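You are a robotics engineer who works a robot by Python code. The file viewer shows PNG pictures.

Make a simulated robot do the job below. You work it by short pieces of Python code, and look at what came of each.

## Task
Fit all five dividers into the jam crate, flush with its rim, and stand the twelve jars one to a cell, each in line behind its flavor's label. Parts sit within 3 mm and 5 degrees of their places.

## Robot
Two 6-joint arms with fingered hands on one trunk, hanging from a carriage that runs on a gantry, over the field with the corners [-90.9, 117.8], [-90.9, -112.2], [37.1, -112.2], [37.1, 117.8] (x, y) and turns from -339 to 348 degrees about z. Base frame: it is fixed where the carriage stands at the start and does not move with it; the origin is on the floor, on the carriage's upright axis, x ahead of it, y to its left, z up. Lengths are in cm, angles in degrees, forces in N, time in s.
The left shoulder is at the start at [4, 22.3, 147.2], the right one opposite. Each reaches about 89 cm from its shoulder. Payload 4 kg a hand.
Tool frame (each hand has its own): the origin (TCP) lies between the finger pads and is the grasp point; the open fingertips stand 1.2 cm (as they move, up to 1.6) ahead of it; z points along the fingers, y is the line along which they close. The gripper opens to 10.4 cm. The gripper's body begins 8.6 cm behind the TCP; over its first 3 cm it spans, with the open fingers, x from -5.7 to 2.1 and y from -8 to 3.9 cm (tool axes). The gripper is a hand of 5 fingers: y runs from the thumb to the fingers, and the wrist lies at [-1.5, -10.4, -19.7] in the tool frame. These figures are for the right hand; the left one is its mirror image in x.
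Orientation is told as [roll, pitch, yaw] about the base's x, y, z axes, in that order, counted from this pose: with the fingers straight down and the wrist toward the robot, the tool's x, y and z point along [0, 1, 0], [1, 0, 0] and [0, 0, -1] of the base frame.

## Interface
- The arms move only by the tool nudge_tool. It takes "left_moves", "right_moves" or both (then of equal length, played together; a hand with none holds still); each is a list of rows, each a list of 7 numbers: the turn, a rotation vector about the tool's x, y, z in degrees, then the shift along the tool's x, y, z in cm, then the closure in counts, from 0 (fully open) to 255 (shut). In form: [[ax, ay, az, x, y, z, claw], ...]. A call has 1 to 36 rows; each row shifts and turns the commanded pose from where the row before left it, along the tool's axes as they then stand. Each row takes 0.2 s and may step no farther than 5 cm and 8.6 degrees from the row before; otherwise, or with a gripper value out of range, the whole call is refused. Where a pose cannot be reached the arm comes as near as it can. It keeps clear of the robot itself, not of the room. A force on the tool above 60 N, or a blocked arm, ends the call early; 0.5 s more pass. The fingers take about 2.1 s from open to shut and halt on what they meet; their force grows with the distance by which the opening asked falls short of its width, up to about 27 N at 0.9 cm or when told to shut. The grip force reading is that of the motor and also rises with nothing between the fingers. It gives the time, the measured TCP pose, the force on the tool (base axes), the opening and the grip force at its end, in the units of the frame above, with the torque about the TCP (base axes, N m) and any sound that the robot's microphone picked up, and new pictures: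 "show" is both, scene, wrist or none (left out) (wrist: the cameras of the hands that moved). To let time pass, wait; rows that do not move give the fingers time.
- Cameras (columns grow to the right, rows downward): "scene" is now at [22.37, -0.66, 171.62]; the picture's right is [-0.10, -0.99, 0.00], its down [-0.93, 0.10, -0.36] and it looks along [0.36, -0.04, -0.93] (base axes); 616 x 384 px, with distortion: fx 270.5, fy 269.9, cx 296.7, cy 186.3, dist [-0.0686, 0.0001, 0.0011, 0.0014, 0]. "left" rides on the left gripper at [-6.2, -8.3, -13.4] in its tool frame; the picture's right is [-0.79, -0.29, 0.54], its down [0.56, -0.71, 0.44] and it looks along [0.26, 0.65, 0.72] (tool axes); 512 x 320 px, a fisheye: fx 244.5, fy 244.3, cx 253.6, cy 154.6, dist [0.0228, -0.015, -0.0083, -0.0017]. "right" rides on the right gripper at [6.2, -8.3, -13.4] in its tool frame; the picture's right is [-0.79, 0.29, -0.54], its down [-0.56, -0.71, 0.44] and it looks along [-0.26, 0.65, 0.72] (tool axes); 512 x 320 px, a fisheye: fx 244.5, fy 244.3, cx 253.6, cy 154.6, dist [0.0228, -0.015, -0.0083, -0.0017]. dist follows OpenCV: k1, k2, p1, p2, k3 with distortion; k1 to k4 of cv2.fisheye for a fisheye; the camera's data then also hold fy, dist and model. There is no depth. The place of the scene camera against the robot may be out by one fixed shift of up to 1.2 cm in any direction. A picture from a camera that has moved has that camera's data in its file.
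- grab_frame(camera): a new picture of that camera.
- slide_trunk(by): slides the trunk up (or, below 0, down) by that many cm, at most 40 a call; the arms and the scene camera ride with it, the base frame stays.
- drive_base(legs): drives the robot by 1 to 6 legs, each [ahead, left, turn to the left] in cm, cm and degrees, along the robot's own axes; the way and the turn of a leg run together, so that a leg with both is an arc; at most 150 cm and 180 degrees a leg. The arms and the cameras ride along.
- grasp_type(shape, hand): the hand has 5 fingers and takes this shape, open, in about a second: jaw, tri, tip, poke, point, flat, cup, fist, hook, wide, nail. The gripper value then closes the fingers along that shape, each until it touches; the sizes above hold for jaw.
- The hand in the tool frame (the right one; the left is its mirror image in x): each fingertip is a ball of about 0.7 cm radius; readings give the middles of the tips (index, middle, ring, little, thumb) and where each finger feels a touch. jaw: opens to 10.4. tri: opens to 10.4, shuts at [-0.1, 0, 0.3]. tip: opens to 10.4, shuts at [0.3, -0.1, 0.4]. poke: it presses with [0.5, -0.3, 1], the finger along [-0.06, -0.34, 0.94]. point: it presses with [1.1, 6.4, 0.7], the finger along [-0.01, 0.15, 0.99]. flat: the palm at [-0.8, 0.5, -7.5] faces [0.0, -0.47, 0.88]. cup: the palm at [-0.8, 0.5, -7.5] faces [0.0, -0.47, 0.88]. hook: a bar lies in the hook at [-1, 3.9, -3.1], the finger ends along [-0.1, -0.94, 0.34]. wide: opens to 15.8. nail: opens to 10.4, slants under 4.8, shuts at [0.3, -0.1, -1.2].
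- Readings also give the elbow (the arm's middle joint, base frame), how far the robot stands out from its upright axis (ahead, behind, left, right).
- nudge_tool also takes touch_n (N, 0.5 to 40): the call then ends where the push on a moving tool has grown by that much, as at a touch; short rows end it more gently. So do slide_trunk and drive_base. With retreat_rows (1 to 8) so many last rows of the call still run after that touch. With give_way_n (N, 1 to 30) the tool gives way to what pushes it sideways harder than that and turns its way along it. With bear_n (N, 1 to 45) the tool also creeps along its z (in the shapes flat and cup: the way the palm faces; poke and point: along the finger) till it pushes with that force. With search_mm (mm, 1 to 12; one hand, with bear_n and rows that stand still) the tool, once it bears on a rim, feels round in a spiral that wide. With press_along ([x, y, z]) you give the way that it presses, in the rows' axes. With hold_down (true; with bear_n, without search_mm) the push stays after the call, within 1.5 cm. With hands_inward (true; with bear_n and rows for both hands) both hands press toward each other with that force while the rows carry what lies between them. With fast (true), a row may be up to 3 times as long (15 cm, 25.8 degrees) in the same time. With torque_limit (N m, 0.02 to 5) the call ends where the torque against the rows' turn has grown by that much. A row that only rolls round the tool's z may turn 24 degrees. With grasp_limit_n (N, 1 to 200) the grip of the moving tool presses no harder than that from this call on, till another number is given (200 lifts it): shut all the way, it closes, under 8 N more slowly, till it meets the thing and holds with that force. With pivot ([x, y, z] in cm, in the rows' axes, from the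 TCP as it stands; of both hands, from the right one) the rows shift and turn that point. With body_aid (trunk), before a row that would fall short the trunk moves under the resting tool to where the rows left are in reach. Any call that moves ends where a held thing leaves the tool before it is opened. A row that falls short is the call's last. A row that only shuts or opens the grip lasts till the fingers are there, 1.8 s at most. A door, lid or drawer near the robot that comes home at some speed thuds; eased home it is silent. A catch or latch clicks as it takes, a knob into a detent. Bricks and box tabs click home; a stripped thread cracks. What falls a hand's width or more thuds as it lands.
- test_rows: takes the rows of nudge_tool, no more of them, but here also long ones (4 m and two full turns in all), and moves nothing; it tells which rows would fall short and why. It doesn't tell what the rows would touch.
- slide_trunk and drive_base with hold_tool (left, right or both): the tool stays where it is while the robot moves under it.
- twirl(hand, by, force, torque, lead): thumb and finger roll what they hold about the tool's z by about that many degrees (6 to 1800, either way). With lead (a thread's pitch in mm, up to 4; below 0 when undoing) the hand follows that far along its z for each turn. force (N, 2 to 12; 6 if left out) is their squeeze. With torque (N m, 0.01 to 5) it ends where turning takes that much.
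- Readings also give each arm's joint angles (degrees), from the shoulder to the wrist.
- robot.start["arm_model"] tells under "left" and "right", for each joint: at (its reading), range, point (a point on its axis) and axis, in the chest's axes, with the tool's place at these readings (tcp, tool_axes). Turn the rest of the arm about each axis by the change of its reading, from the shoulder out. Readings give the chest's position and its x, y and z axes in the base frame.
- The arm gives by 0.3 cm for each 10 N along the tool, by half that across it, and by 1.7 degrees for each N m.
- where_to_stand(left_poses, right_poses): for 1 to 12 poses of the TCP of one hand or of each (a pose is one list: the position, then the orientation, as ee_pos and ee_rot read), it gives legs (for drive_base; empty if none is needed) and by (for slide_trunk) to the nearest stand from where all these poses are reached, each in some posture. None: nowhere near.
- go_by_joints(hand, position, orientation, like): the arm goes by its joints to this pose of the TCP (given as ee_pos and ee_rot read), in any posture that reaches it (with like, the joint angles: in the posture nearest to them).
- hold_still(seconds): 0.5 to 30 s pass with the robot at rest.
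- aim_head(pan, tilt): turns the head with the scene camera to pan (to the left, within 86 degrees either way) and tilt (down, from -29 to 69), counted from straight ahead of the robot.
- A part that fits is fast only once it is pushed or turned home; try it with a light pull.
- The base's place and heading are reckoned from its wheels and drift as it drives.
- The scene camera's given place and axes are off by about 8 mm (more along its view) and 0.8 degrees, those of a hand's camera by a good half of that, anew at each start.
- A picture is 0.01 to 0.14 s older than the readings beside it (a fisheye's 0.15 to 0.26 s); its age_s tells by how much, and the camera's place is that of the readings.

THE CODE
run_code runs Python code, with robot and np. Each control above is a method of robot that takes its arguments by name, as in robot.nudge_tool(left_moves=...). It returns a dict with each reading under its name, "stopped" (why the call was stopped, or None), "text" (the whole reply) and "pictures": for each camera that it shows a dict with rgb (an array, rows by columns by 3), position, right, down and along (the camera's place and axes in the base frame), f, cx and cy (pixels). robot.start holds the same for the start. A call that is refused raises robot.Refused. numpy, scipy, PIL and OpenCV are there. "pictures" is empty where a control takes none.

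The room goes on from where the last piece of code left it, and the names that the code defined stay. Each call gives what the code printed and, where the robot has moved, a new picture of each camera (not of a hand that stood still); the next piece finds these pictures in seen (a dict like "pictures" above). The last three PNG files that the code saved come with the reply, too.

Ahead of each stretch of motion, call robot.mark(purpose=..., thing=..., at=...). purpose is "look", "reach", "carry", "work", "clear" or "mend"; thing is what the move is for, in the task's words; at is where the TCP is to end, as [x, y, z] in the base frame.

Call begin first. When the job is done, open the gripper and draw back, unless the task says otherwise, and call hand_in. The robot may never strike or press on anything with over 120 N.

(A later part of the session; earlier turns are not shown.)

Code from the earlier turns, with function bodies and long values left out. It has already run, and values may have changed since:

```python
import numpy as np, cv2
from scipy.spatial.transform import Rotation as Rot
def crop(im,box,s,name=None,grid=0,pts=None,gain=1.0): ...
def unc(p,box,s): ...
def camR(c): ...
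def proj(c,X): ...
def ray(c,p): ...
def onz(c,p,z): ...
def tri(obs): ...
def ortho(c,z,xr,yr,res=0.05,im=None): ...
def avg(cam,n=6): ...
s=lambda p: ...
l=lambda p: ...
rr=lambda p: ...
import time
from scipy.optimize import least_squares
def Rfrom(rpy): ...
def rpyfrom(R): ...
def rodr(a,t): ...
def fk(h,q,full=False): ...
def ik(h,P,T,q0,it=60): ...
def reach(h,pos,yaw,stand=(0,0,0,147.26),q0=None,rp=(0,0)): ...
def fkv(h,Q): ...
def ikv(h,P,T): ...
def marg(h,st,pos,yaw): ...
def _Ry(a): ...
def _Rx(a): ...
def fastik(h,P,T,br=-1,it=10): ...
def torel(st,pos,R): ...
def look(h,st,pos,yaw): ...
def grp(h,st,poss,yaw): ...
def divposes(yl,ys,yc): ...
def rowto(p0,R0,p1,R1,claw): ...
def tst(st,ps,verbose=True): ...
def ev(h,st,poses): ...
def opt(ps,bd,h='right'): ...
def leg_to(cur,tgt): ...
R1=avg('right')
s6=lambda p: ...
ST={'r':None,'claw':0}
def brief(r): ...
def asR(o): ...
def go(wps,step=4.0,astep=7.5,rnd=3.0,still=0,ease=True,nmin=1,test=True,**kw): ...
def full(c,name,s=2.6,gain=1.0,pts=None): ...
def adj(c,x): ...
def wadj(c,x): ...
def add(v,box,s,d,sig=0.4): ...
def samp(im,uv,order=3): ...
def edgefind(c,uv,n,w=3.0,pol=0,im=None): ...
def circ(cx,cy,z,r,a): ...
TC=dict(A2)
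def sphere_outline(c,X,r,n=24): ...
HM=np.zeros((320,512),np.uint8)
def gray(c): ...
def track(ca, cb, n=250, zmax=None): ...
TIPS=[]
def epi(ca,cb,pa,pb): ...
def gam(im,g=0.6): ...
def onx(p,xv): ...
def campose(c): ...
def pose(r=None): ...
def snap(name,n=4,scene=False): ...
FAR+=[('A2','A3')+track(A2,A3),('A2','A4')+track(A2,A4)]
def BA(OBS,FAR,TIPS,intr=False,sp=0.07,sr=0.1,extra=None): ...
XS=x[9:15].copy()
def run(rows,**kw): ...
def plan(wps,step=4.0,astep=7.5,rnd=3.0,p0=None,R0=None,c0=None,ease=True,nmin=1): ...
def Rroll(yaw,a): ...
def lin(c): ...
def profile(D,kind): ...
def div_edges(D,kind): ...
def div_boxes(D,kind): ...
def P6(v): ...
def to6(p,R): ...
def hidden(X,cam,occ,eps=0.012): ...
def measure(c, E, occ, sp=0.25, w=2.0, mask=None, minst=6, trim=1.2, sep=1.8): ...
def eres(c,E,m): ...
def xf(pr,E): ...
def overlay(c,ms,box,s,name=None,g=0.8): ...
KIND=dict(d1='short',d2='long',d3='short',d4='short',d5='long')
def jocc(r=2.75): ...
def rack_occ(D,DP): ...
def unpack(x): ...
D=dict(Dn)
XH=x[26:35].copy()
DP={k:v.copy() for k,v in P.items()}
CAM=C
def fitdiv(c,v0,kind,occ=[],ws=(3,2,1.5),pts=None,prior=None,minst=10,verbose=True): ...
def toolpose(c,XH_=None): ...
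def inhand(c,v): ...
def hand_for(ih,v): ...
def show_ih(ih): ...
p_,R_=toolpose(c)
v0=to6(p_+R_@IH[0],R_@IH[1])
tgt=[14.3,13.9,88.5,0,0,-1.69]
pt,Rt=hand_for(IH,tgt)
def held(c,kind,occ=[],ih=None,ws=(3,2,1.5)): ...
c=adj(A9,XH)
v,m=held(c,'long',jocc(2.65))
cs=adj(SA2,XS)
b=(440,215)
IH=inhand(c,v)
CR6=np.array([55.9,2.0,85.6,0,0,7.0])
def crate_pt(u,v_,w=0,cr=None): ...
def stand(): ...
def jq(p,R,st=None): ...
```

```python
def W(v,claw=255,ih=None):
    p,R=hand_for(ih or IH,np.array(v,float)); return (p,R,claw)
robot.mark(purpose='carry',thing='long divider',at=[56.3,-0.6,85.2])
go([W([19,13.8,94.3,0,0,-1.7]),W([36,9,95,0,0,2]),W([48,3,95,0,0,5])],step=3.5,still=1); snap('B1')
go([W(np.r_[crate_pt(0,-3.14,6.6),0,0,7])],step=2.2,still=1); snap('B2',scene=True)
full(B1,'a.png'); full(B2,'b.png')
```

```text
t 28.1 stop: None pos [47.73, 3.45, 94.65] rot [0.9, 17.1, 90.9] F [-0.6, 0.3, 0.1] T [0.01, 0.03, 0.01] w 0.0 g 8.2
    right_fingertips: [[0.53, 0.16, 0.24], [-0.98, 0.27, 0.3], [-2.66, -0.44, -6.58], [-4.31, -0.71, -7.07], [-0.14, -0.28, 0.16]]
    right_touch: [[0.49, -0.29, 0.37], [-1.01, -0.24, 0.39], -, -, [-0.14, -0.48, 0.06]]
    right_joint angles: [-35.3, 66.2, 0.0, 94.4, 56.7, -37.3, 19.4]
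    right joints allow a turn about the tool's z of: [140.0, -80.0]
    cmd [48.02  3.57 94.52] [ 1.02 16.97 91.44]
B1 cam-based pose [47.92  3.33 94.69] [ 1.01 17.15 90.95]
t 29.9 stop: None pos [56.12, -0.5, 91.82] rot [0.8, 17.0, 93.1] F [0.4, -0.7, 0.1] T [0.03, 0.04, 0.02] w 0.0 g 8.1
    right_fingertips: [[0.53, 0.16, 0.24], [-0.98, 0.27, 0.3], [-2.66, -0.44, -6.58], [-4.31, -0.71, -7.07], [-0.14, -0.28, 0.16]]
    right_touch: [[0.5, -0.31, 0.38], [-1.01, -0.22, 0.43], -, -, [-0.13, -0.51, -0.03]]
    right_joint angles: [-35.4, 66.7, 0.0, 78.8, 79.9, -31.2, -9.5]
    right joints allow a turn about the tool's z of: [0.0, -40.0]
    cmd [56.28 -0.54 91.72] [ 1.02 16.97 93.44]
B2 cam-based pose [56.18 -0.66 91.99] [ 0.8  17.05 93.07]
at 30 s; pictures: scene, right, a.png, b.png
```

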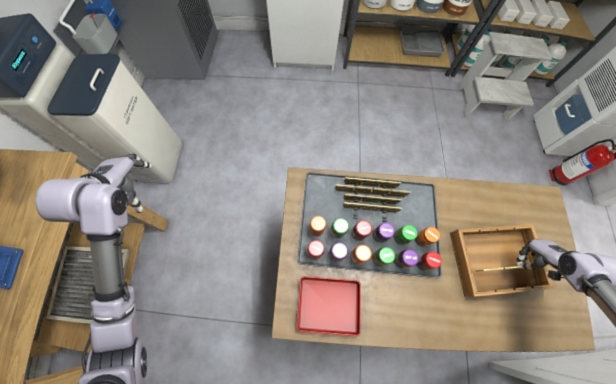

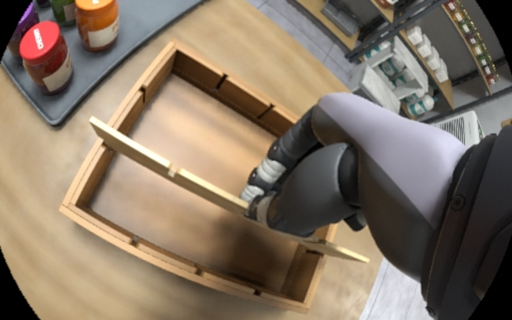

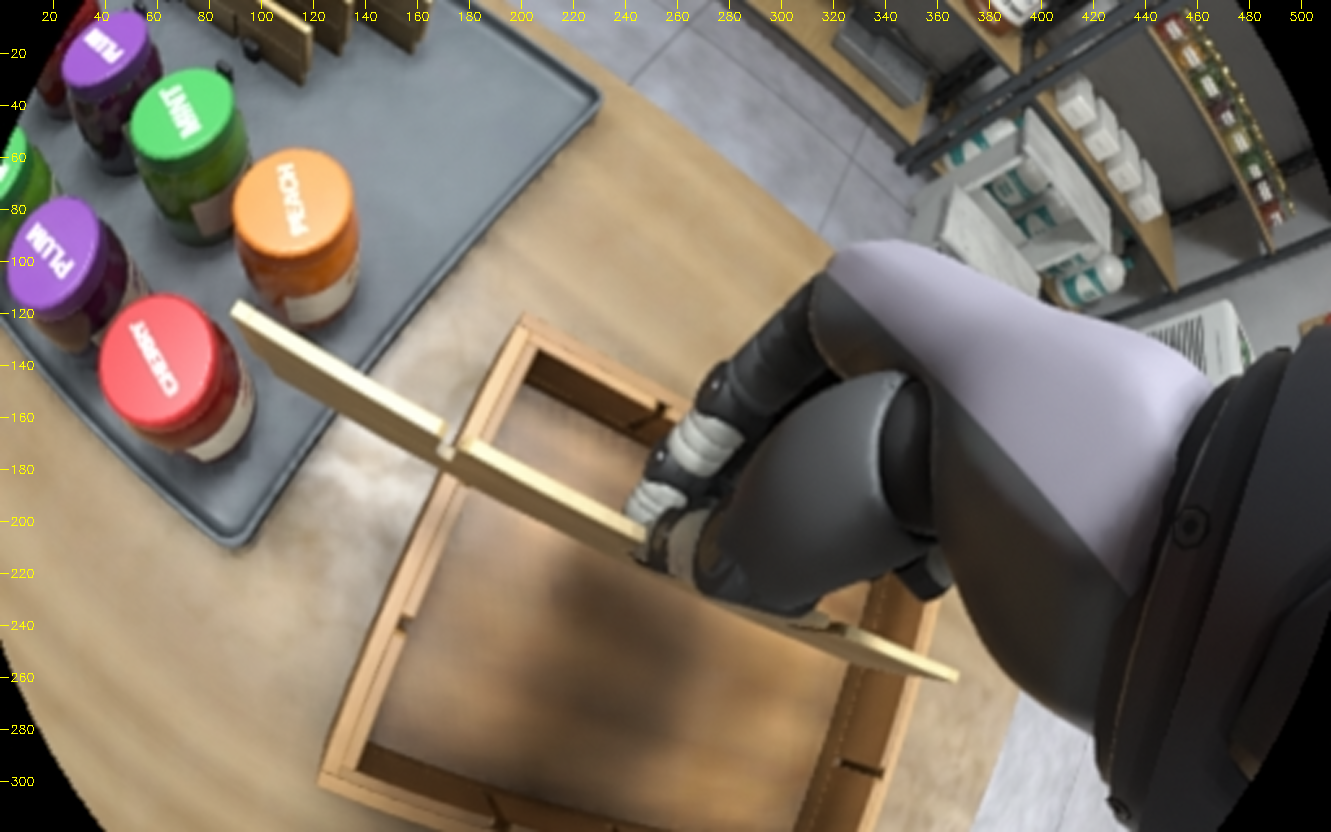

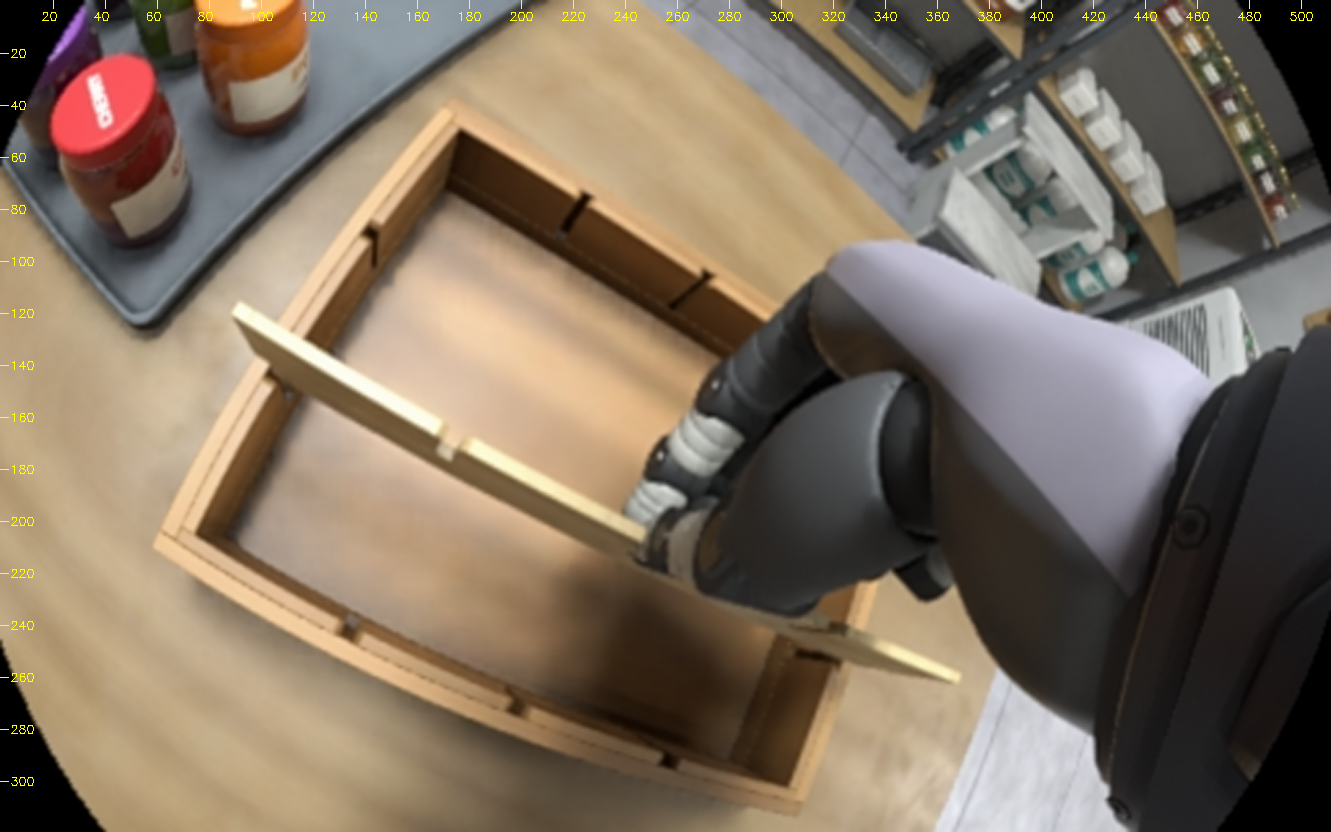

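```python
lib8=r'''
def crate_edges(K):
    a=K['a']; b=K['b']; w=K['w']; p=K['p']; g=K['gw']/2; gd=K['gd']; c=K['c']; gz=K['gz']; Hi=K['Hi']; Ho=K['Ho']; cz=0.2; E=[]
    cor=[(1,1),(-1,1),(-1,-1),(1,-1)]
    for i in range(4):
        s,t=cor[i],cor[(i+1)%4]
        o0=np.array([s[0]*(a+w),s[1]*(b+w),0]); o1=np.array([t[0]*(a+w),t[1]*(b+w),0]); i0=np.array([s[0]*a,s[1]*b,0]); i1=np.array([t[0]*a,t[1]*b,0]); Z=np.array([0,0,1.])
        E+=[(o0,o1),(o0,o0-Ho*Z),(i0,i0-Hi*Z),(i0-Hi*Z,i1-Hi*Z)]
    for ax,h,l,ns in((0,a,b,(-p/2,p/2)),(1,b,a,(-p,0,p))):
        for sg in(-1,1):
            f=lambda d,s,z:np.array([sg*(h+d),s,z] if ax==0 else [s,sg*(h+d),z])
            xs=[-l]+[v for n in ns for v in(n-g-c,n+g+c)]+[l]
            for i in range(0,len(xs),2): E.append((f(0,xs[i],0),f(0,xs[i+1],0)))
            for n in ns:
                for e in(-1,1):
                    E+=[(f(0,n+e*g,-cz),f(0,n+e*g,-gz)),(f(0,n+e*g,-cz),f(gd,n+e*g,-cz))]
                E+=[(f(gd,n-g,0),f(gd,n+g,0))]
    return np.array(E,float)
def crate_boxes(K):
    a=K['a']; b=K['b']; w=K['w']; p=K['p']; g=K['gw']/2; gd=K['gd']; Ho=K['Ho']; c=K['c']; B=[]
    for ax,h,l,ns in((0,a,b,(-p/2,p/2)),(1,b,a,(-p,0,p))):
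        for sg in(-1,1):
            def bx(d0,d1,s0,s1,z0,z1):
                u=sorted([sg*(h+d0),sg*(h+d1)]); return (u+[s0,s1] if ax==0 else [s0,s1]+u)+[z0,z1]
            B.append(bx(gd,w,-l-w,l+w,-Ho,0)); B.append(bx(0,w,-l-w,l+w,-Ho,-K['gz']))
            xs=[-l-w]+[v for n in ns for v in(n-g,n+g)]+[l+w]
            for i in range(0,len(xs),2): B.append(bx(0,w,xs[i],xs[i+1],-Ho,-0.2)); B.append(bx(0,w,xs[i]+c*(i>0),xs[i+1]-c*(i<len(xs)-2),-Ho,0))
    return np.array(B)
'''
open('lib8.py','w').write(lib8); exec(lib8)
K=dict(a=12.38,b=9.24,w=1.2,p=6.28,gw=0.55,gd=0.6,c=0.1,gz=3.44,Hi=4.9,Ho=5.5)
c=adj(B2,XH); u=lambda p:unc(p,(0,0),2.6)
a,b_,w=K['a'],K['b'],K['w']
pts=[((-a-w,b_+w,0),u((452,98))),((-a,b_,0),u((459,128))),((-a-w,-b_-w,0),u((152,546))),((-a,-b_,0),u((194,531))),((a+w,-b_-w,0),u((800,817))),((a,-b_,0),u((790,788))),((-6.28,b_+.3,0),u((588,196))),((0,b_+.3,0),u((708,273))),((-6.28,-b_-.3,0),u((349,631))),((0,-b_-.3,0),u((517,709))),((6.28,-b_-.3,0),u((668,764)))]
X=np.array([p[0] for p in pts]); uv=np.array([p[1] for p in pts])
r_=least_squares(lambda v:(proj(c,xf(P6(v),X))-uv).ravel(),CR6); print(r_.x.round(2),r_.fun.round(1)); CR6=r_.x
v,m=held(c,'long')
occ=[('box',P6(CR6),crate_boxes(K)),('box',P6(v),div_boxes(D,'long')+[-.2,.2,-.2,.2,-.2,.2])]
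mc=measure(c,xf(P6(CR6),crate_edges(K)),occ); overlay(c,[m,mc],(50,25,380,320),3.9,'a.png',g=1)
crop(B2['rgb'],(80,75,160,165),13,'b.png',grid=10); crop(B2['rgb'],(240,225,380,320),9,'c.png',grid=10)
```

```text
[55.83  1.94 86.29  0.29 -1.16  7.01] [-0.  -0.2  0.4 -0.  -0.  -0.4  0.1  0.5  0.1  0.1  0.   0.  -0.6  0.   0.5  0.5 -0.5  0.3 -0.  -0.1  0.2 -0.7]
div [56.26 -1.29 92.42  1.24 -1.07  7.27] sd [0.03 0.01 0.05 0.08 0.21 0.04] n 220 med 0.41
in hand [-0.04 -0.73 -0.23] [18.2  -3.06  3.7 ]
at 30 s; pictures: a.png, b.png, c.png
```

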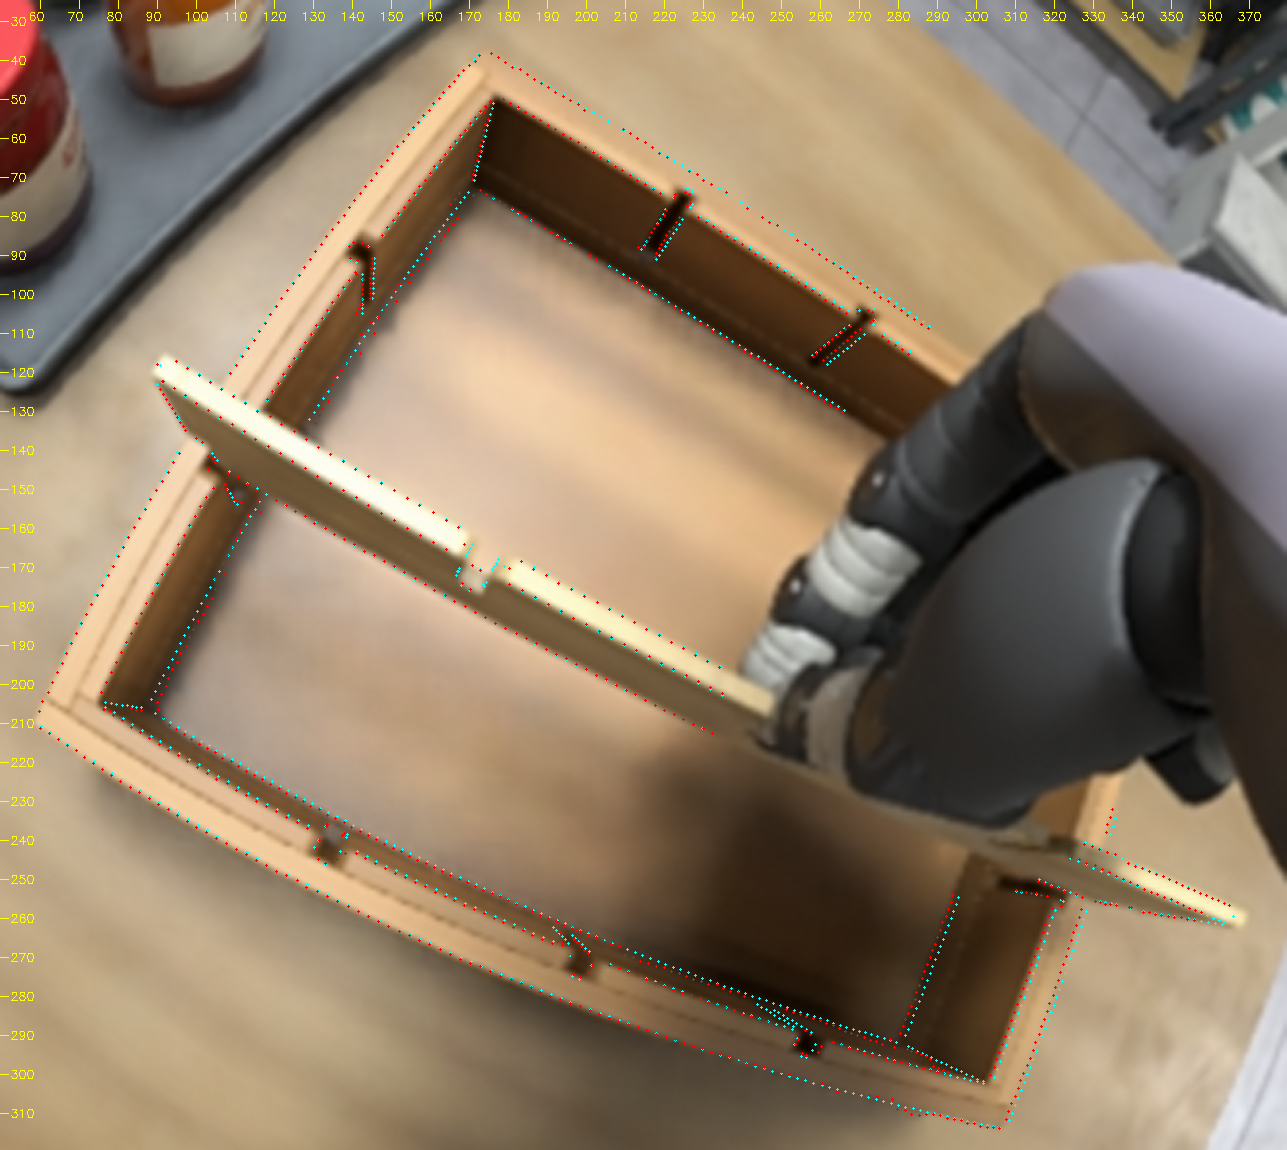

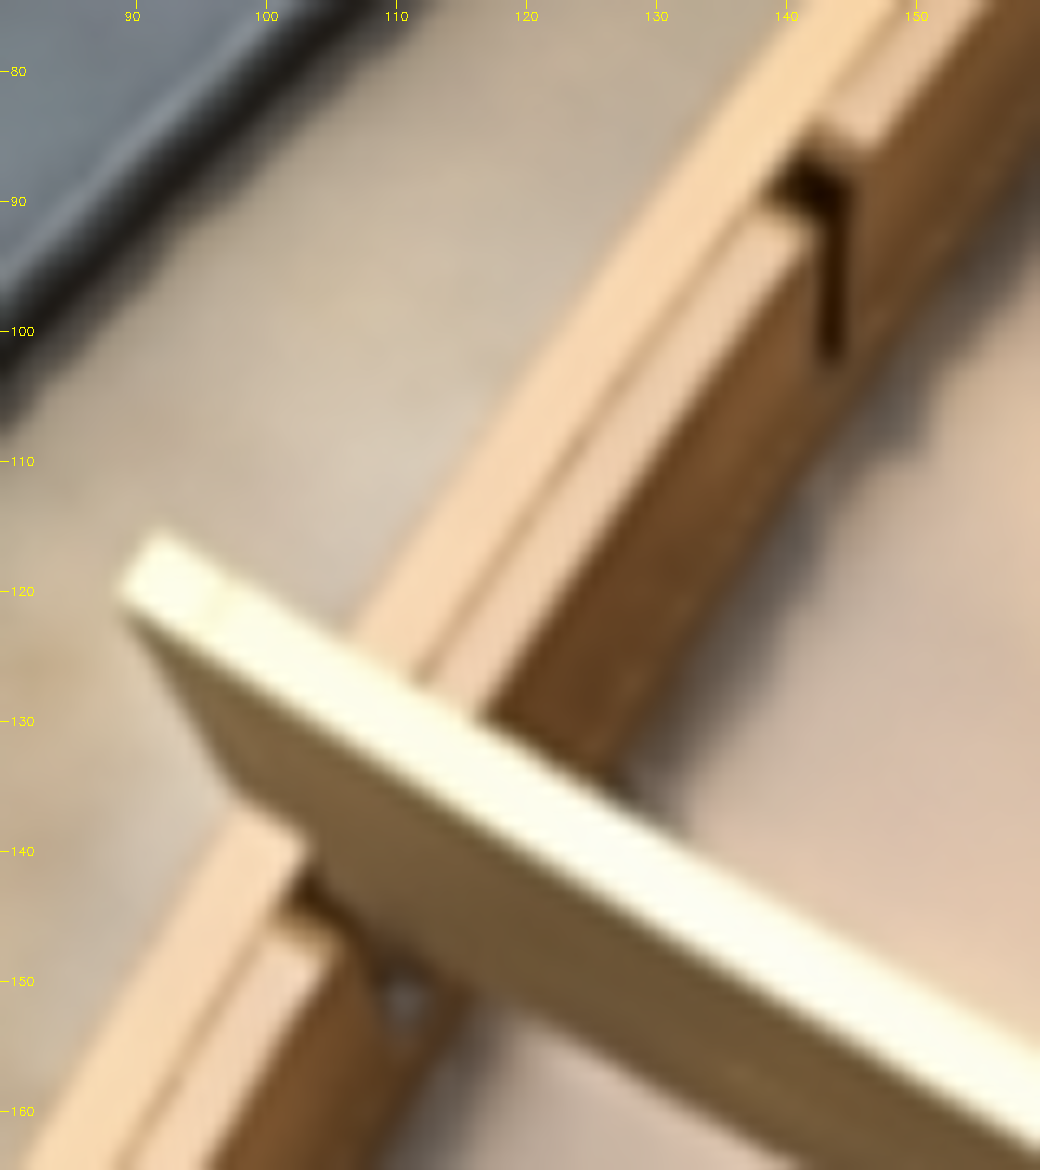

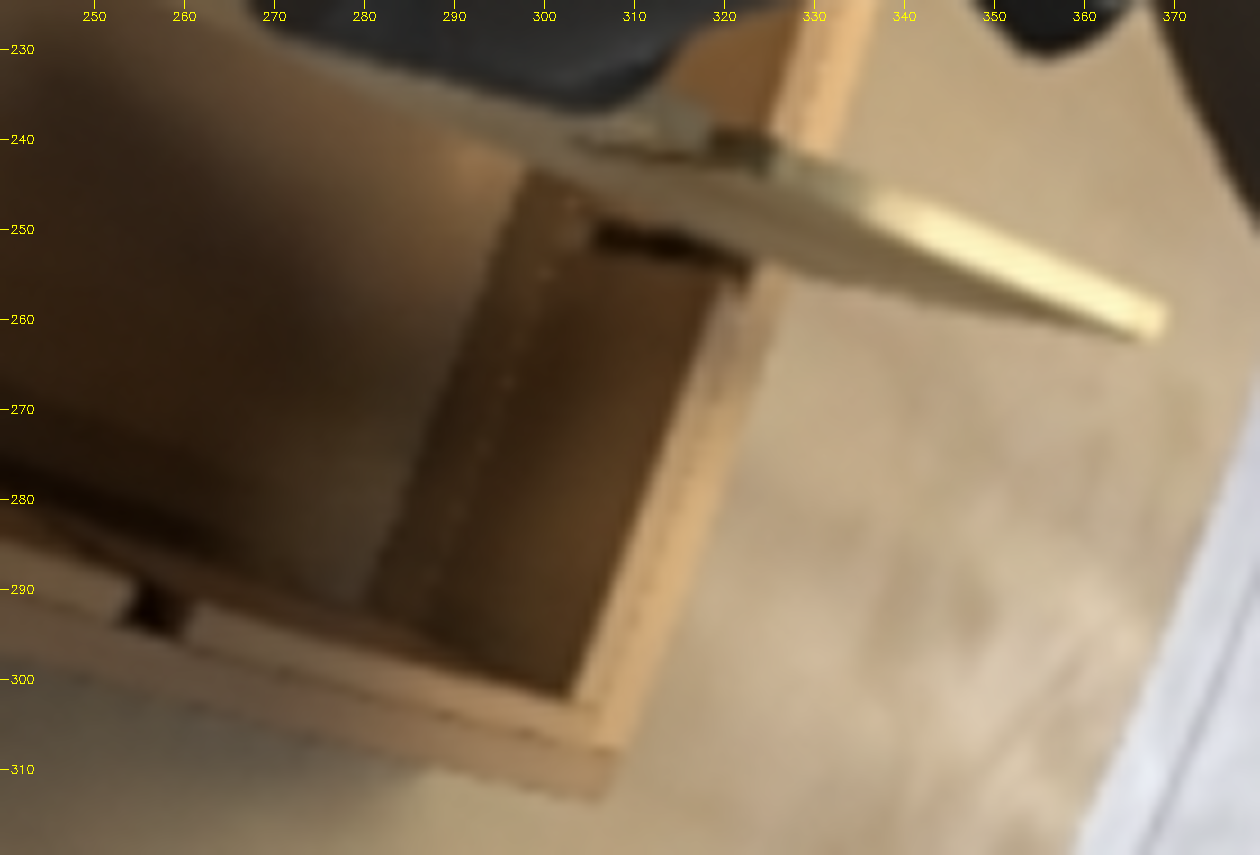

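```python
def polar(c,m):
    q,n=m[2],m[3]
    if len(q)==0: return np.zeros(0)
    a=samp(c['rgb'],(q+1.2*n)[:,None]).mean(2)[:,0]+3; b=samp(c['rgb'],(q-1.2*n)[:,None]).mean(2)[:,0]+3
    return (a-b)/(a+b)
def adj(c,x):
    R=camR(c); d=dict(c); Rn=R@Rot.from_rotvec(np.radians(x[:3])).as_matrix()
    d['position']=c['position']+R@x[3:6]; d['right'],d['down'],d['along']=Rn.T
    if len(x)>6:
        d['f']=c['f']*(1+x[6]); d['fy']=c['fy']*(1+x[6]); d['cx']=c['cx']+x[7]; d['cy']=c['cy']+x[8]
    if len(x)>9:
        d['dist']=c['dist']+np.r_[x[9],np.zeros(len(c['dist'])-1)]; d['fy']=d['fy']*(1+x[10])
    return d
class Par:
    def __init__(s): s.v={}; s.p={}; s.s={}
    def add(s,k,v,sd,p=None):
        v=np.atleast_1d(np.array(v,float)); s.v[k]=v; s.s[k]=np.broadcast_to(np.array(sd,float),v.shape).copy(); s.p[k]=v.copy() if p is None else np.broadcast_to(np.array(p,float),v.shape).copy()
def solve(par,blocks,iters=5,keys=None):
    # blocks: (fn(V)->res, [keys]); robust Gauss-Newton with block-wise numeric jacobians
    keys=keys or list(par.v); off={}; n=0
    for k in keys: off[k]=n; n+=len(par.v[k])
    for it in range(iters):
        Hh=np.zeros((n,n)); g=np.zeros(n); cost=0; allr=[]
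        for fn,ks in blocks:
            r0=fn(par.v)
            if len(r0)==0: continue
            cols=[];idx=[]
            for k in ks:
                if k not in off: continue
                for j in range(len(par.v[k])):
                    h=1e-4 if par.s[k][j]>0.03 else 1e-6; o=par.v[k][j]; par.v[k][j]=o+h; cols.append((fn(par.v)-r0)/h); par.v[k][j]=o; idx.append(off[k]+j)
            w=1/(1+(r0/1.5)**2); cost+=(2.25*np.log1p((r0/1.5)**2)).sum()/2; allr.append(r0)
            if not idx: continue
            J=np.array(cols).T; Hh[np.ix_(idx,idx)]+=J.T@(w[:,None]*J); g[idx]+=J.T@(w*r0)
        for k in keys:
            i=np.arange(off[k],off[k]+len(par.v[k])); Hh[i,i]+=1/par.s[k]**2; g[i]+=(par.v[k]-par.p[k])/par.s[k]**2
        dx=-np.linalg.solve(Hh,g)
        for k in keys: par.v[k]+=dx[off[k]:off[k]+len(par.v[k])]
    sd=np.sqrt(np.diag(np.linalg.inv(Hh))); par.sd={k:sd[off[k]:off[k]+len(par.v[k])] for k in keys}
    a=np.concatenate(allr); return cost,len(a),np.median(abs(a))
dk=['L','tab','H','Ht','t','p','nw','nd']; kk=['a','b','w','gw','gd','gz','Hi','Ho']
def getD(V): return dict(D,**dict(zip(dk,V['D'])))
def getK(V): return dict(K,p=V['D'][5],**dict(zip(kk,V['K'])))
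def getcam(V,v):
    c=globals()[v]
    return adj(c,V['XS']) if v[0]=='S' else wadj(adj(c,V['XH']),V['v'+v])
par=Par()
par.add('XH',np.r_[XH,0,0],[.3,.3,.3,.27,.27,.5,.01,3,3,.01,.002],p=0); par.add('XS',np.r_[XS,0,0,0,0,0],[.6]*3+[1.0]*3+[.008,2,2,.005,.001],p=0)
par.add('D',[D[k] for k in dk],0.3); par.add('K',[K[k] for k in kk],0.3); par.add('bias',[0,0],1); par.add('zr',85.53,0.07,p=85.55)
par.add('crate',[55.83,1.94,86.1,0,0,7],[5,5,5,.03,.03,5])
for k in KIND: par.add(k,DP[k][[0,1,5]],[3,3,3])
par.p['d5'][1]=13.72; par.s['d5'][1]=0.1
HV=['R2','A1','A2','A3','A4','A6','A7','A8','A9','B1','B2']
for v_ in HV: par.add('v'+v_,np.zeros(6),[.1]*3+[.07]*3)
par.add('vR1',np.zeros(6),[.2,.2,1,1.5,1.5,.1]); R1['mask']=HM
for v_ in('A8','A9','B1','B2'):
    par.add('h'+v_,held(adj(globals()[v_],XH),'long')[0],[1]*3+[10]*3)
def objE(V,o):
    if o=='crate': return xf(P6(V['crate']),crate_edges(getK(V)))
    if o[0]=='h': return xf(P6(V[o]),div_edges(getD(V),HK.get(o,'long')))
    return xf(P6(np.r_[V[o][:2],V['zr'],0,0,V[o][2]]),div_edges(getD(V),KIND[o]))
def objB(V,o):
    if o=='crate': return ('box',P6(V['crate']),crate_boxes(getK(V)))
    if o[0]=='h': return ('box',P6(V[o]),div_boxes(getD(V),HK.get(o,'long')))
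    return ('box',P6(np.r_[V[o][:2],V['zr'],0,0,V[o][2]]),div_boxes(getD(V),KIND[o]))
HK={}
r4=['d1','d2','d3','d4']
SEE={v_:r4+['d5'] for v_ in('R2','A1','A2','A3','A4','A6')}; SEE.update(A8=r4+['hA8'],A9=r4+['hA9'],B1=r4+['crate','hB1'],B2=['crate','hB2'],R1=['crate'],SA2=['crate'],SB2=r4)
def eblock(V,v_,o,w,sig=0.5):
    c=getcam(V,v_); occ=jocc(2.8)+[objB(V,k) if k==o else (lambda b:(b[0],b[1],b[2]+np.array([-1,1]*3)*0.12))(objB(V,k)) for k in SEE[v_]]
    m=measure(c,objE(V,o),occ,w=w,sp=0.4,minst=8,sep=2.2); pl=polar(c,m); s=int(v_[0]=='S')
    keys=(['XS'] if s else ['XH','v'+v_])+['D','bias',o]+(['K'] if o=='crate' else ['zr'] if o[0]=='d' else [])
    return (lambda V:(eres(getcam(V,v_),objE(V,o),m)-V['bias'][s]*pl)/sig,keys),m
def other():
    B=[((lambda V,f=f:epi(getcam(V,f[0]),getcam(V,f[1]),f[2],f[3])/0.35),['XH','v'+f[0],'v'+f[1]]) for f in FAR]
    B.append((lambda V:np.concatenate([(proj(adj(TC,V['XH']),t[0])[0]-t[1])/t[2] for t in TIPS]),['XH'])); return B
# start values for the drifted view R1
b=(0,100,310,320); uv=unc([(370,584),(412,625),(600,608),(783,596),(943,577),(427,821),(1110,708),(1140,855)],b,4); a,b_,w=K['a'],K['b'],K['w']
X=np.array([(-a-w,b_+w,0),(-a,b_,0),(-6.28,b_+.3,0),(0,b_+.3,0),(6.28,b_+.3,0),(-a-.3,3.14,0),(a+.4,3.14,0),(a+.4,-3.14,0)])
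solve(par,[(lambda V:(proj(getcam(V,'R1'),xf(P6(V['crate']),X))-uv).ravel()/5,['vR1'])],keys=['vR1']); print(par.v['vR1'])
FAR+=[('B1','B2')+track(B1,B2),('A8','A9')+track(A8,A9)]
t0=time.time()
for w in(3,2.2,1.6):
    MM={(v_,o):eblock(par.v,v_,o,w) for v_ in SEE for o in SEE[v_]}
    print(solve(par,[b[0] for b in MM.values()]+other(),iters=3),time.time()-t0)
for k in par.v: print(k,par.v[k].round(3),par.sd[k].round(3) if k in('XH','XS','D','K','crate','bias') else '')
```

```text
div [13.56 13.35 87.29  2.79  1.   -3.36] sd [0.02 0.01 0.04 0.08 0.17 0.04] n 219 med 0.25
in hand [-0.05 -0.74 -0.4 ] [16.92 -1.65  3.61]
div [14.36 13.85 88.47  0.06  0.02 -1.98] sd [0.03 0.01 0.04 0.08 0.2  0.04] n 222 med 0.25
in hand [ 0.01 -0.7  -0.31] [16.91 -1.92  3.48]
div [47.79  2.73 94.97  0.69 -1.58  4.94] sd [0.03 0.01 0.06 0.08 0.23 0.05] n 219 med 0.26
in hand [ 0.14 -0.65 -0.09] [17.76 -3.69  3.35]
div [56.26 -1.29 92.42  1.24 -1.07  7.27] sd [0.03 0.01 0.05 0.08 0.21 0.04] n 220 med 0.41
in hand [-0.04 -0.73 -0.23] [18.2  -3.06  3.7 ]
[ 0.00103947 -0.00717442  0.05036974  0.09928905  0.19987817  0.00431957]
(np.float64(3148.3543607512497), 6011, np.float64(0.31793785488797144)) 8.374204874038696
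(np.float64(1638.1882591455917), 5804, np.float64(0.24293500978354626)) 16.672205924987793
(np.float64(973.3671398423827), 5855, np.float64(0.22497214991824976)) 24.84370231628418
XH [ 0.055  0.206  0.349 -0.266  0.037 -0.877 -0.003 -0.441  0.081  0.002  0.002] [0.114 0.134 0.083 0.045 0.044 0.085 0.002 0.625 0.486 0.001 0.001]
XS [ 0.361 -0.66   0.624  0.54  -1.092 -0.213  0.002  0.418  1.622  0.002  0.   ] [0.289 0.306 0.101 0.452 0.534 0.519 0.006 1.678 1.533 0.002 0.001]
D [12.785  0.494  4.992  3.517  0.401  6.279  0.469  2.559] [0.027 0.01  0.017 0.024 0.004 0.014 0.009 0.015]
K [12.381  9.259  1.146  0.487  0.517  3.441  5.041  5.497] [0.027 0.02  0.005 0.013 0.018 0.3   0.019 0.3  ]
bias [0.413 0.054] [0.03  0.122]
zr [85.558] 
crate [55.853  1.781 86.14   0.02  -0.026  7.155] [0.074 0.071 0.082 0.029 0.029 0.101]
d1 [13.606 26.043 -1.611] 
d2 [13.526 22.964 -1.618] 
d3 [13.437 19.876 -1.64 ] 
d4 [13.364 16.797 -1.666] 
d5 [13.294 13.709 -1.619] 
vR2 [-0.005 -0.066  0.008 -0.019 -0.054  0.037] 
vA1 [ 0.112 -0.01  -0.024  0.028 -0.003  0.008] 
vA2 [-0.021  0.063  0.075  0.083  0.029 -0.027] 
vA3 [-0.027 -0.036  0.018 -0.004 -0.005  0.   ] 
vA4 [ 0.085 -0.147 -0.048 -0.009 -0.092 -0.003] 
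vA6 [ 0.002  0.016 -0.123  0.012 -0.008 -0.042] 
vA7 [0. 0. 0. 0. 0. 0.] 
vA8 [ 0.036  0.107 -0.007 -0.12   0.086  0.052] 
vA9 [-0.056 -0.061 -0.016  0.044 -0.08  -0.048] 
vB1 [ 0.035  0.079 -0.012 -0.126  0.237  0.018] 
vB2 [ 0.     0.171  0.012  0.107 -0.11  -0.033] 
vR1 [-0.561 -0.059  0.082  0.152  0.273  0.047] 
hA8 [13.412 13.417 87.494  2.524  1.478 -3.264] 
hA9 [14.483 13.71  88.66  -0.167  0.642 -1.836] 
hB1 [47.857  2.919 95.386  0.668 -0.258  5.225] 
hB2 [56.36  -1.44  92.663  1.009 -0.593  7.374]
at 30 s; pictures: none, as the robot has not moved
```

```python
lib9=r'''
def eb(c,Efn,occ,w,bias,key,sig=0.5,minst=8,sp=0.3):
    m=measure(c,Efn(),occ,w=w,sp=sp,minst=minst,sep=2.2); pl=polar(c,m)
    return m,pl
def fitobj(c,v0,E0,B0,occ,sd,ws=(3,2,1.5),p=None,bias=None,minst=8):
    bias=BIAS[int(c['model']!='fisheye')] if bias is None else bias
    P=Par(); P.add('v',v0,sd,p=p)
    for w in ws:
        m=measure(c,xf(P6(P.v['v']),E0),occ+[('box',P6(P.v['v']),B0)],w=w,sp=0.3,minst=minst,sep=2.2); pl=polar(c,m)
        q=solve(P,[(lambda V:(eres(c,xf(P6(V['v']),E0),m)-bias*pl)/0.5,['v'])],iters=4)
    return P.v['v'].copy(),P.sd['v'],m,q
def grow(B,g): return B+np.array([-1,1]*3)*g
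def rel(a,b):
    pa,Ra=P6(a); pb,Rb=P6(b); return to6(Ra.T@(pb-pa),Ra.T@Rb)
def comp(a,b):
    pa,Ra=P6(a); pb,Rb=P6(b); return to6(pa+Ra@pb,Ra@Rb)
PLACED=[]
def placed_occ(cr,g=0.1): return [('box',P6(comp(cr,v)),grow(div_boxes(D,k),g)) for k,v in PLACED]
def align(name,kind,slot,box=(50,25,400,320),s=3.6,ws=(3,2,1.5),do_snap=True,g=1.0):
    global IH,CR6,REL
    c0=snap(name) if do_snap else globals()[name]; c=adj(c0,XH); pt,Rt=toolpose(c); v=to6(pt+Rt@IH[0],Rt@IH[1]); cr=CR6.copy()
    Bd=div_boxes(D,kind); Bc=crate_boxes(K)
    cr,sdc,mc,qc=fitobj(c,cr,crate_edges(K),Bc,[('box',P6(v),grow(Bd,0.3))]+placed_occ(cr,0.2),[1,1,1,.2,.2,2],ws=ws,p=np.r_[CR6[:3],0,0,CR6[5]])
    v,sdv,mv,qv=fitobj(c,v,div_edges(D,kind),Bd,[('box',P6(cr),grow(Bc,0.05))]+placed_occ(cr),[.3,.15,.15,3,2,2],ws=ws)
    IH=inhand(c,v); show_ih(IH); REL=rel(comp(cr,slot),v); ST['crv']=cr; ST['c']=c
    print('crate',cr.round(2),'q',np.round(qc,2),'| div sd',sdv.round(2),np.round(qv,2)); print('REL to seat',REL.round(2))
    L=D['L']-(0 if kind=='long' else D['p']/2)
    print(' tab bottoms',xf(P6(REL),np.array([[-L,0,-D['Ht']],[L,0,-D['Ht']]])).round(2).tolist(),'nominal',round(L,2),' low corners',xf(P6(REL),np.array([[-L+D['tab'],0,-D['H']],[L-D['tab'],0,-D['H']]])).round(2).tolist(),round(L-D['tab'],2))
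    overlay(c,[mc,mv],box,s,'a.png',g=g); return REL
def correct(slot,tgt,claw=255):
    # command pose that brings the held thing to tgt (in the seat's frame), from the last align()
    pt,Rt=toolpose(ST['c']); pn,Rn=hand_for(IH,comp(comp(ST['crv'],slot),np.array(tgt,float))); pc,Rc=ST['cmd']
    return (pc+pn-pt,Rn@Rt.T@Rc,claw)
'''
open('lib9.py','w').write(lib9); exec(lib9)
XH=par.v['XH'].copy(); XS=par.v['XS'].copy(); D=getD(par.v); K=getK(par.v); K['gz']=3.5; K['c']=0.14; BIAS=par.v['bias'].copy(); CR6=par.v['crate'].copy(); CR6[3:5]=0
DP={k:np.r_[par.v[k][:2],par.v['zr'],0,0,par.v[k][2]] for k in KIND}
for v_ in('A8','A9','B1','B2'): IH=inhand(getcam(par.v,v_),par.v['h'+v_]); show_ih(IH)
SL=np.array([0,-3.14,0,0,0,0.])
align('B2','long',SL,do_snap=False)
go([correct(SL,[0,0,5.45,0,0,0])],step=0.5,ease=False,still=1,touch_n=3)
align('B3','long',SL)
```

```text
in hand [-0.05 -0.81 -0.55] [16.62 -1.33  3.8 ]
in hand [-0.06 -0.8  -0.53] [16.72 -1.3   3.84]
in hand [-0.07 -0.83 -0.46] [17.66 -2.59  4.  ]
in hand [-0.08 -0.86 -0.5 ] [17.94 -2.79  3.88]
in hand [-0.08 -0.85 -0.48] [17.94 -2.71  3.93]
crate [55.8   1.88 86.19  0.05 -0.31  7.12] q [118.84 674.     0.29] | div sd [0.02 0.01 0.04 0.09 0.21 0.04] [ 10.09 185.     0.17]
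REL to seat [ 0.13 -0.1   6.51  0.93 -0.36  0.26]
 tab bottoms [[-12.63, -0.1, 2.91], [12.94, 0.01, 3.07]] nominal 12.78  low corners [[-12.12, -0.08, 1.44], [12.46, 0.03, 1.59]] 12.29
t 31.2 stop: None pos [56.09, -0.48, 90.71] rot [0.8, 18.0, 93.1] F [-0.4, 0.6, -1.2] T [0.03, 0.02, 0.01] w 0.0 g 7.9
    right_fingertips: [[0.53, 0.16, 0.24], [-0.98, 0.27, 0.3], [-2.66, -0.44, -6.58], [-4.31, -0.71, -7.07], [-0.14, -0.28, 0.16]]
    right_touch: [[0.54, -0.25, 0.4], [-1.07, -0.17, 0.34], -, -, [-0.17, -0.56, 0.04]]
    right_joint angles: [-30.6, 62.9, 0.0, 76.1, 77.0, -35.3, -11.6]
    right joints allow a turn about the tool's z of: [140.0, -40.0]
    cmd [56.14 -0.47 90.65] [ 1.33 17.93 93.27]
B3 cam-based pose [56.12 -0.7  90.84] [ 0.81 18.01 92.92]
in hand [-0.08 -0.85 -0.47] [18.   -2.78  3.89]
crate [55.79  1.73 86.19  0.04 -0.27  7.02] q [121.29 674.     0.27] | div sd [0.02 0.01 0.04 0.09 0.21 0.04] [  9.09 183.     0.21]
REL to seat [ 0.1   0.02  5.37  0.05 -0.41  0.2 ]
 tab bottoms [[-12.66, -0.02, 1.76], [12.91, 0.07, 1.94]] nominal 12.78  low corners [[-12.16, -0.01, 0.29], [12.42, 0.07, 0.46]] 12.29
at 31 s; pictures: scene, right, a.png
```

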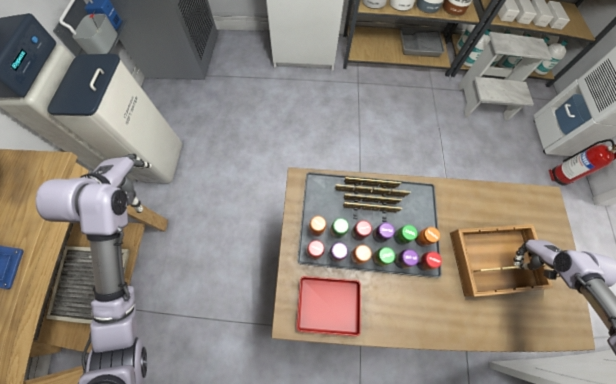

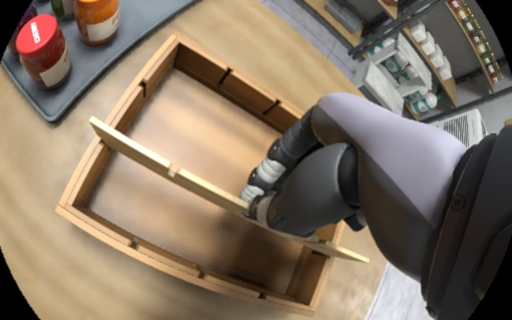

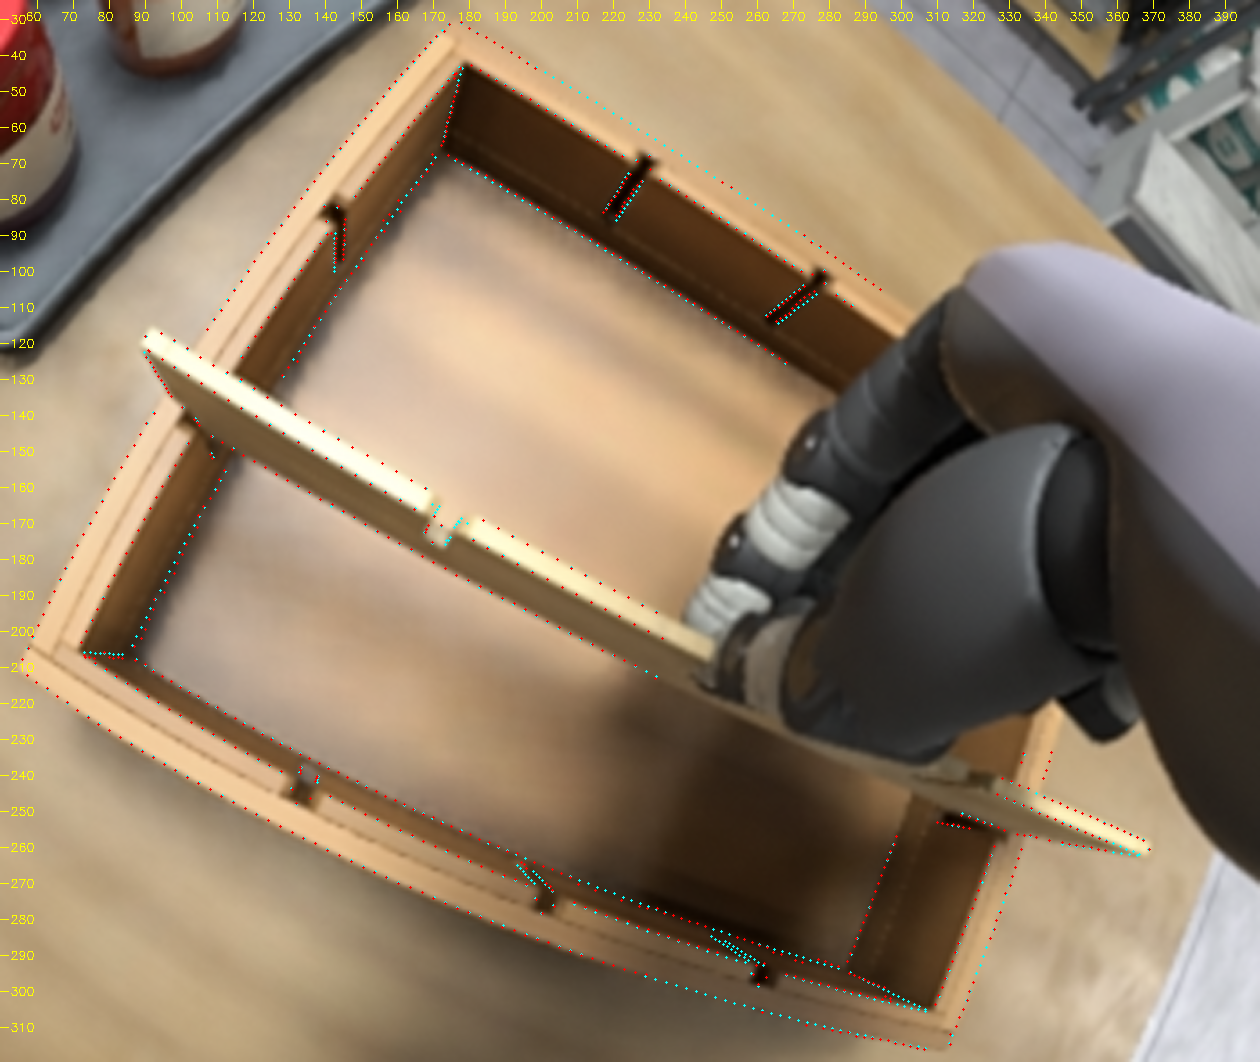

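```python
w1=correct(SL,[0,0,5.15,0,0,0]); w2=correct(SL,[0,0,4.0,0,0,0])
rows=plan([w1],ease=False)+plan([w2],step=0.3,ease=False,p0=w1[0],R0=w1[1])+[[0]*6+[255]]
run(rows,touch_n=2)
align('B4','long',SL)
```

```text
t 32.7 stop: None pos [56.03, -0.64, 89.39] rot [1.4, 18.0, 93.1] F [0.0, -0.3, -1.0] T [0.01, 0.0, 0.0] w 0.0 g 7.8
    right_fingertips: [[0.54, 0.14, 0.32], [-0.98, 0.27, 0.3], [-2.66, -0.44, -6.58], [-4.31, -0.71, -7.07], [-0.14, -0.35, 0.23]]
    right_touch: [[0.56, -0.47, 0.48], [-1.0, -0.24, 0.39], -, -, [-0.23, -0.5, -0.07]]
    right_joint angles: [-26.6, 59.7, 0.0, 72.5, 76.7, -37.5, -15.8]
    right joints allow a turn about the tool's z of: [140.0, -30.0]
    cmd [56.05 -0.5  89.28] [ 1.76 18.   93.2 ]
B4 cam-based pose [56.05 -0.7  89.42] [ 1.43 17.92 93.17]
in hand [-0.09 -0.88 -0.48] [17.72 -3.17  4.69]
crate [55.72  1.79 86.01  0.07 -0.15  7.11] q [119.36 680.     0.28] | div sd [0.02 0.01 0.04 0.09 0.22 0.04] [ 11.72 182.     0.18]
REL to seat [ 0.08 -0.07  4.14 -0.08 -0.06  1.06]
 tab bottoms [[-12.7, -0.31, 0.6], [12.86, 0.16, 0.63]] nominal 12.78  low corners [[-12.21, -0.31, -0.87], [12.37, 0.15, -0.84]] 12.29
at 33 s; pictures: scene, right, a.png
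```

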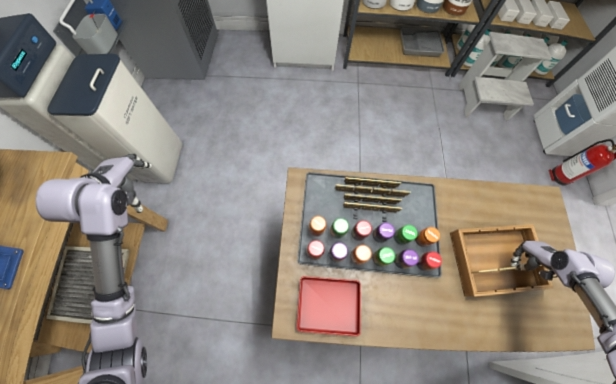

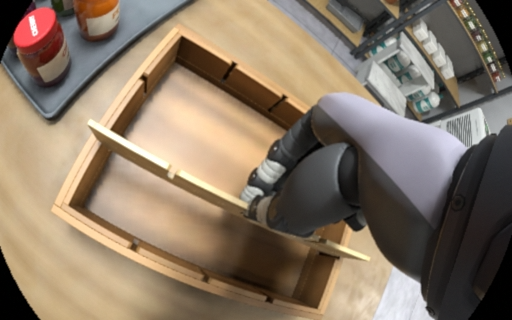

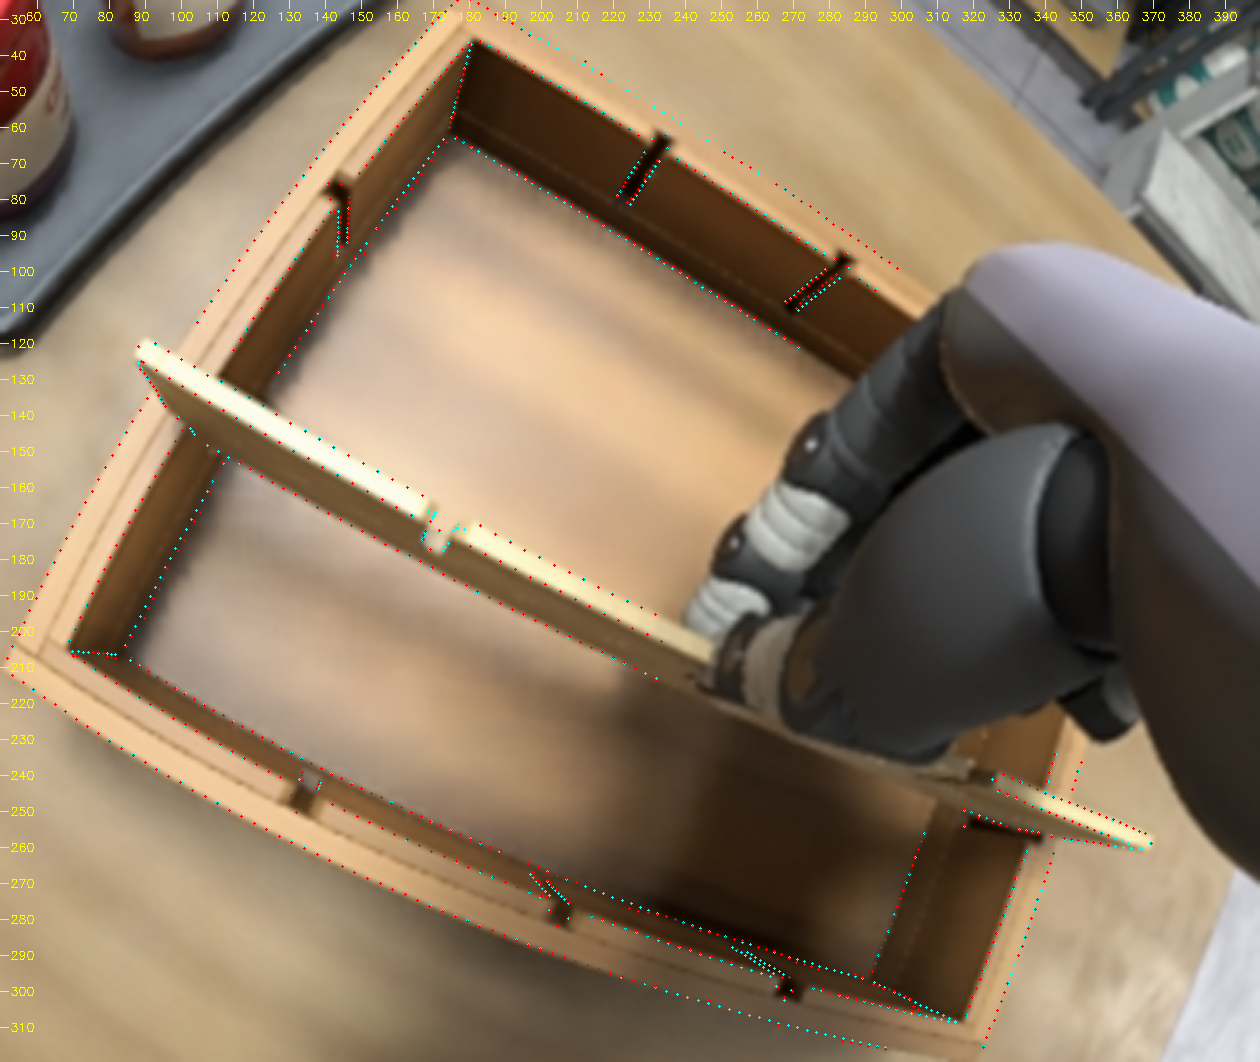

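```python
go([correct(SL,[0,0,3.72,0,0,0])],step=0.2,ease=False,still=1,touch_n=2)
align('B5','long',SL)
```

```text
t 33.6 stop: None pos [55.95, -0.49, 89.07] rot [1.4, 18.0, 92.1] F [0.0, 0.4, 0.2] T [0.0, 0.02, 0.02] w 0.0 g 8.2
    right_fingertips: [[0.54, 0.14, 0.32], [-0.98, 0.27, 0.3], [-2.66, -0.44, -6.58], [-4.31, -0.71, -7.07], [-0.14, -0.35, 0.23]]
    right_touch: [[0.54, -0.37, 0.43], [-1.02, -0.15, 0.45], -, -, [-0.23, -0.44, 0.02]]
    right_joint angles: [-26.0, 58.9, 0.0, 72.1, 75.4, -37.7, -14.5]
    right joints allow a turn about the tool's z of: [140.0, -30.0]
    cmd [55.98 -0.44 88.87] [ 1.83 17.92 92.16]
B5 cam-based pose [56.09 -0.61 89.22] [ 1.4  17.91 92.13]
in hand [-0.08 -0.88 -0.47] [17.8  -3.27  4.84]
crate [55.89  1.85 86.22  0.12 -0.14  7.08] q [124.57 686.     0.27] | div sd [0.02 0.01 0.04 0.09 0.22 0.04] [ 14.65 182.     0.25]
REL to seat [-0.06 -0.02  3.73 -0.04 -0.16  0.23]
 tab bottoms [[-12.84, -0.08, 0.17], [12.73, 0.03, 0.24]] nominal 12.78  low corners [[-12.34, -0.08, -1.3], [12.24, 0.02, -1.23]] 12.29
at 34 s; pictures: scene, right, a.png
```

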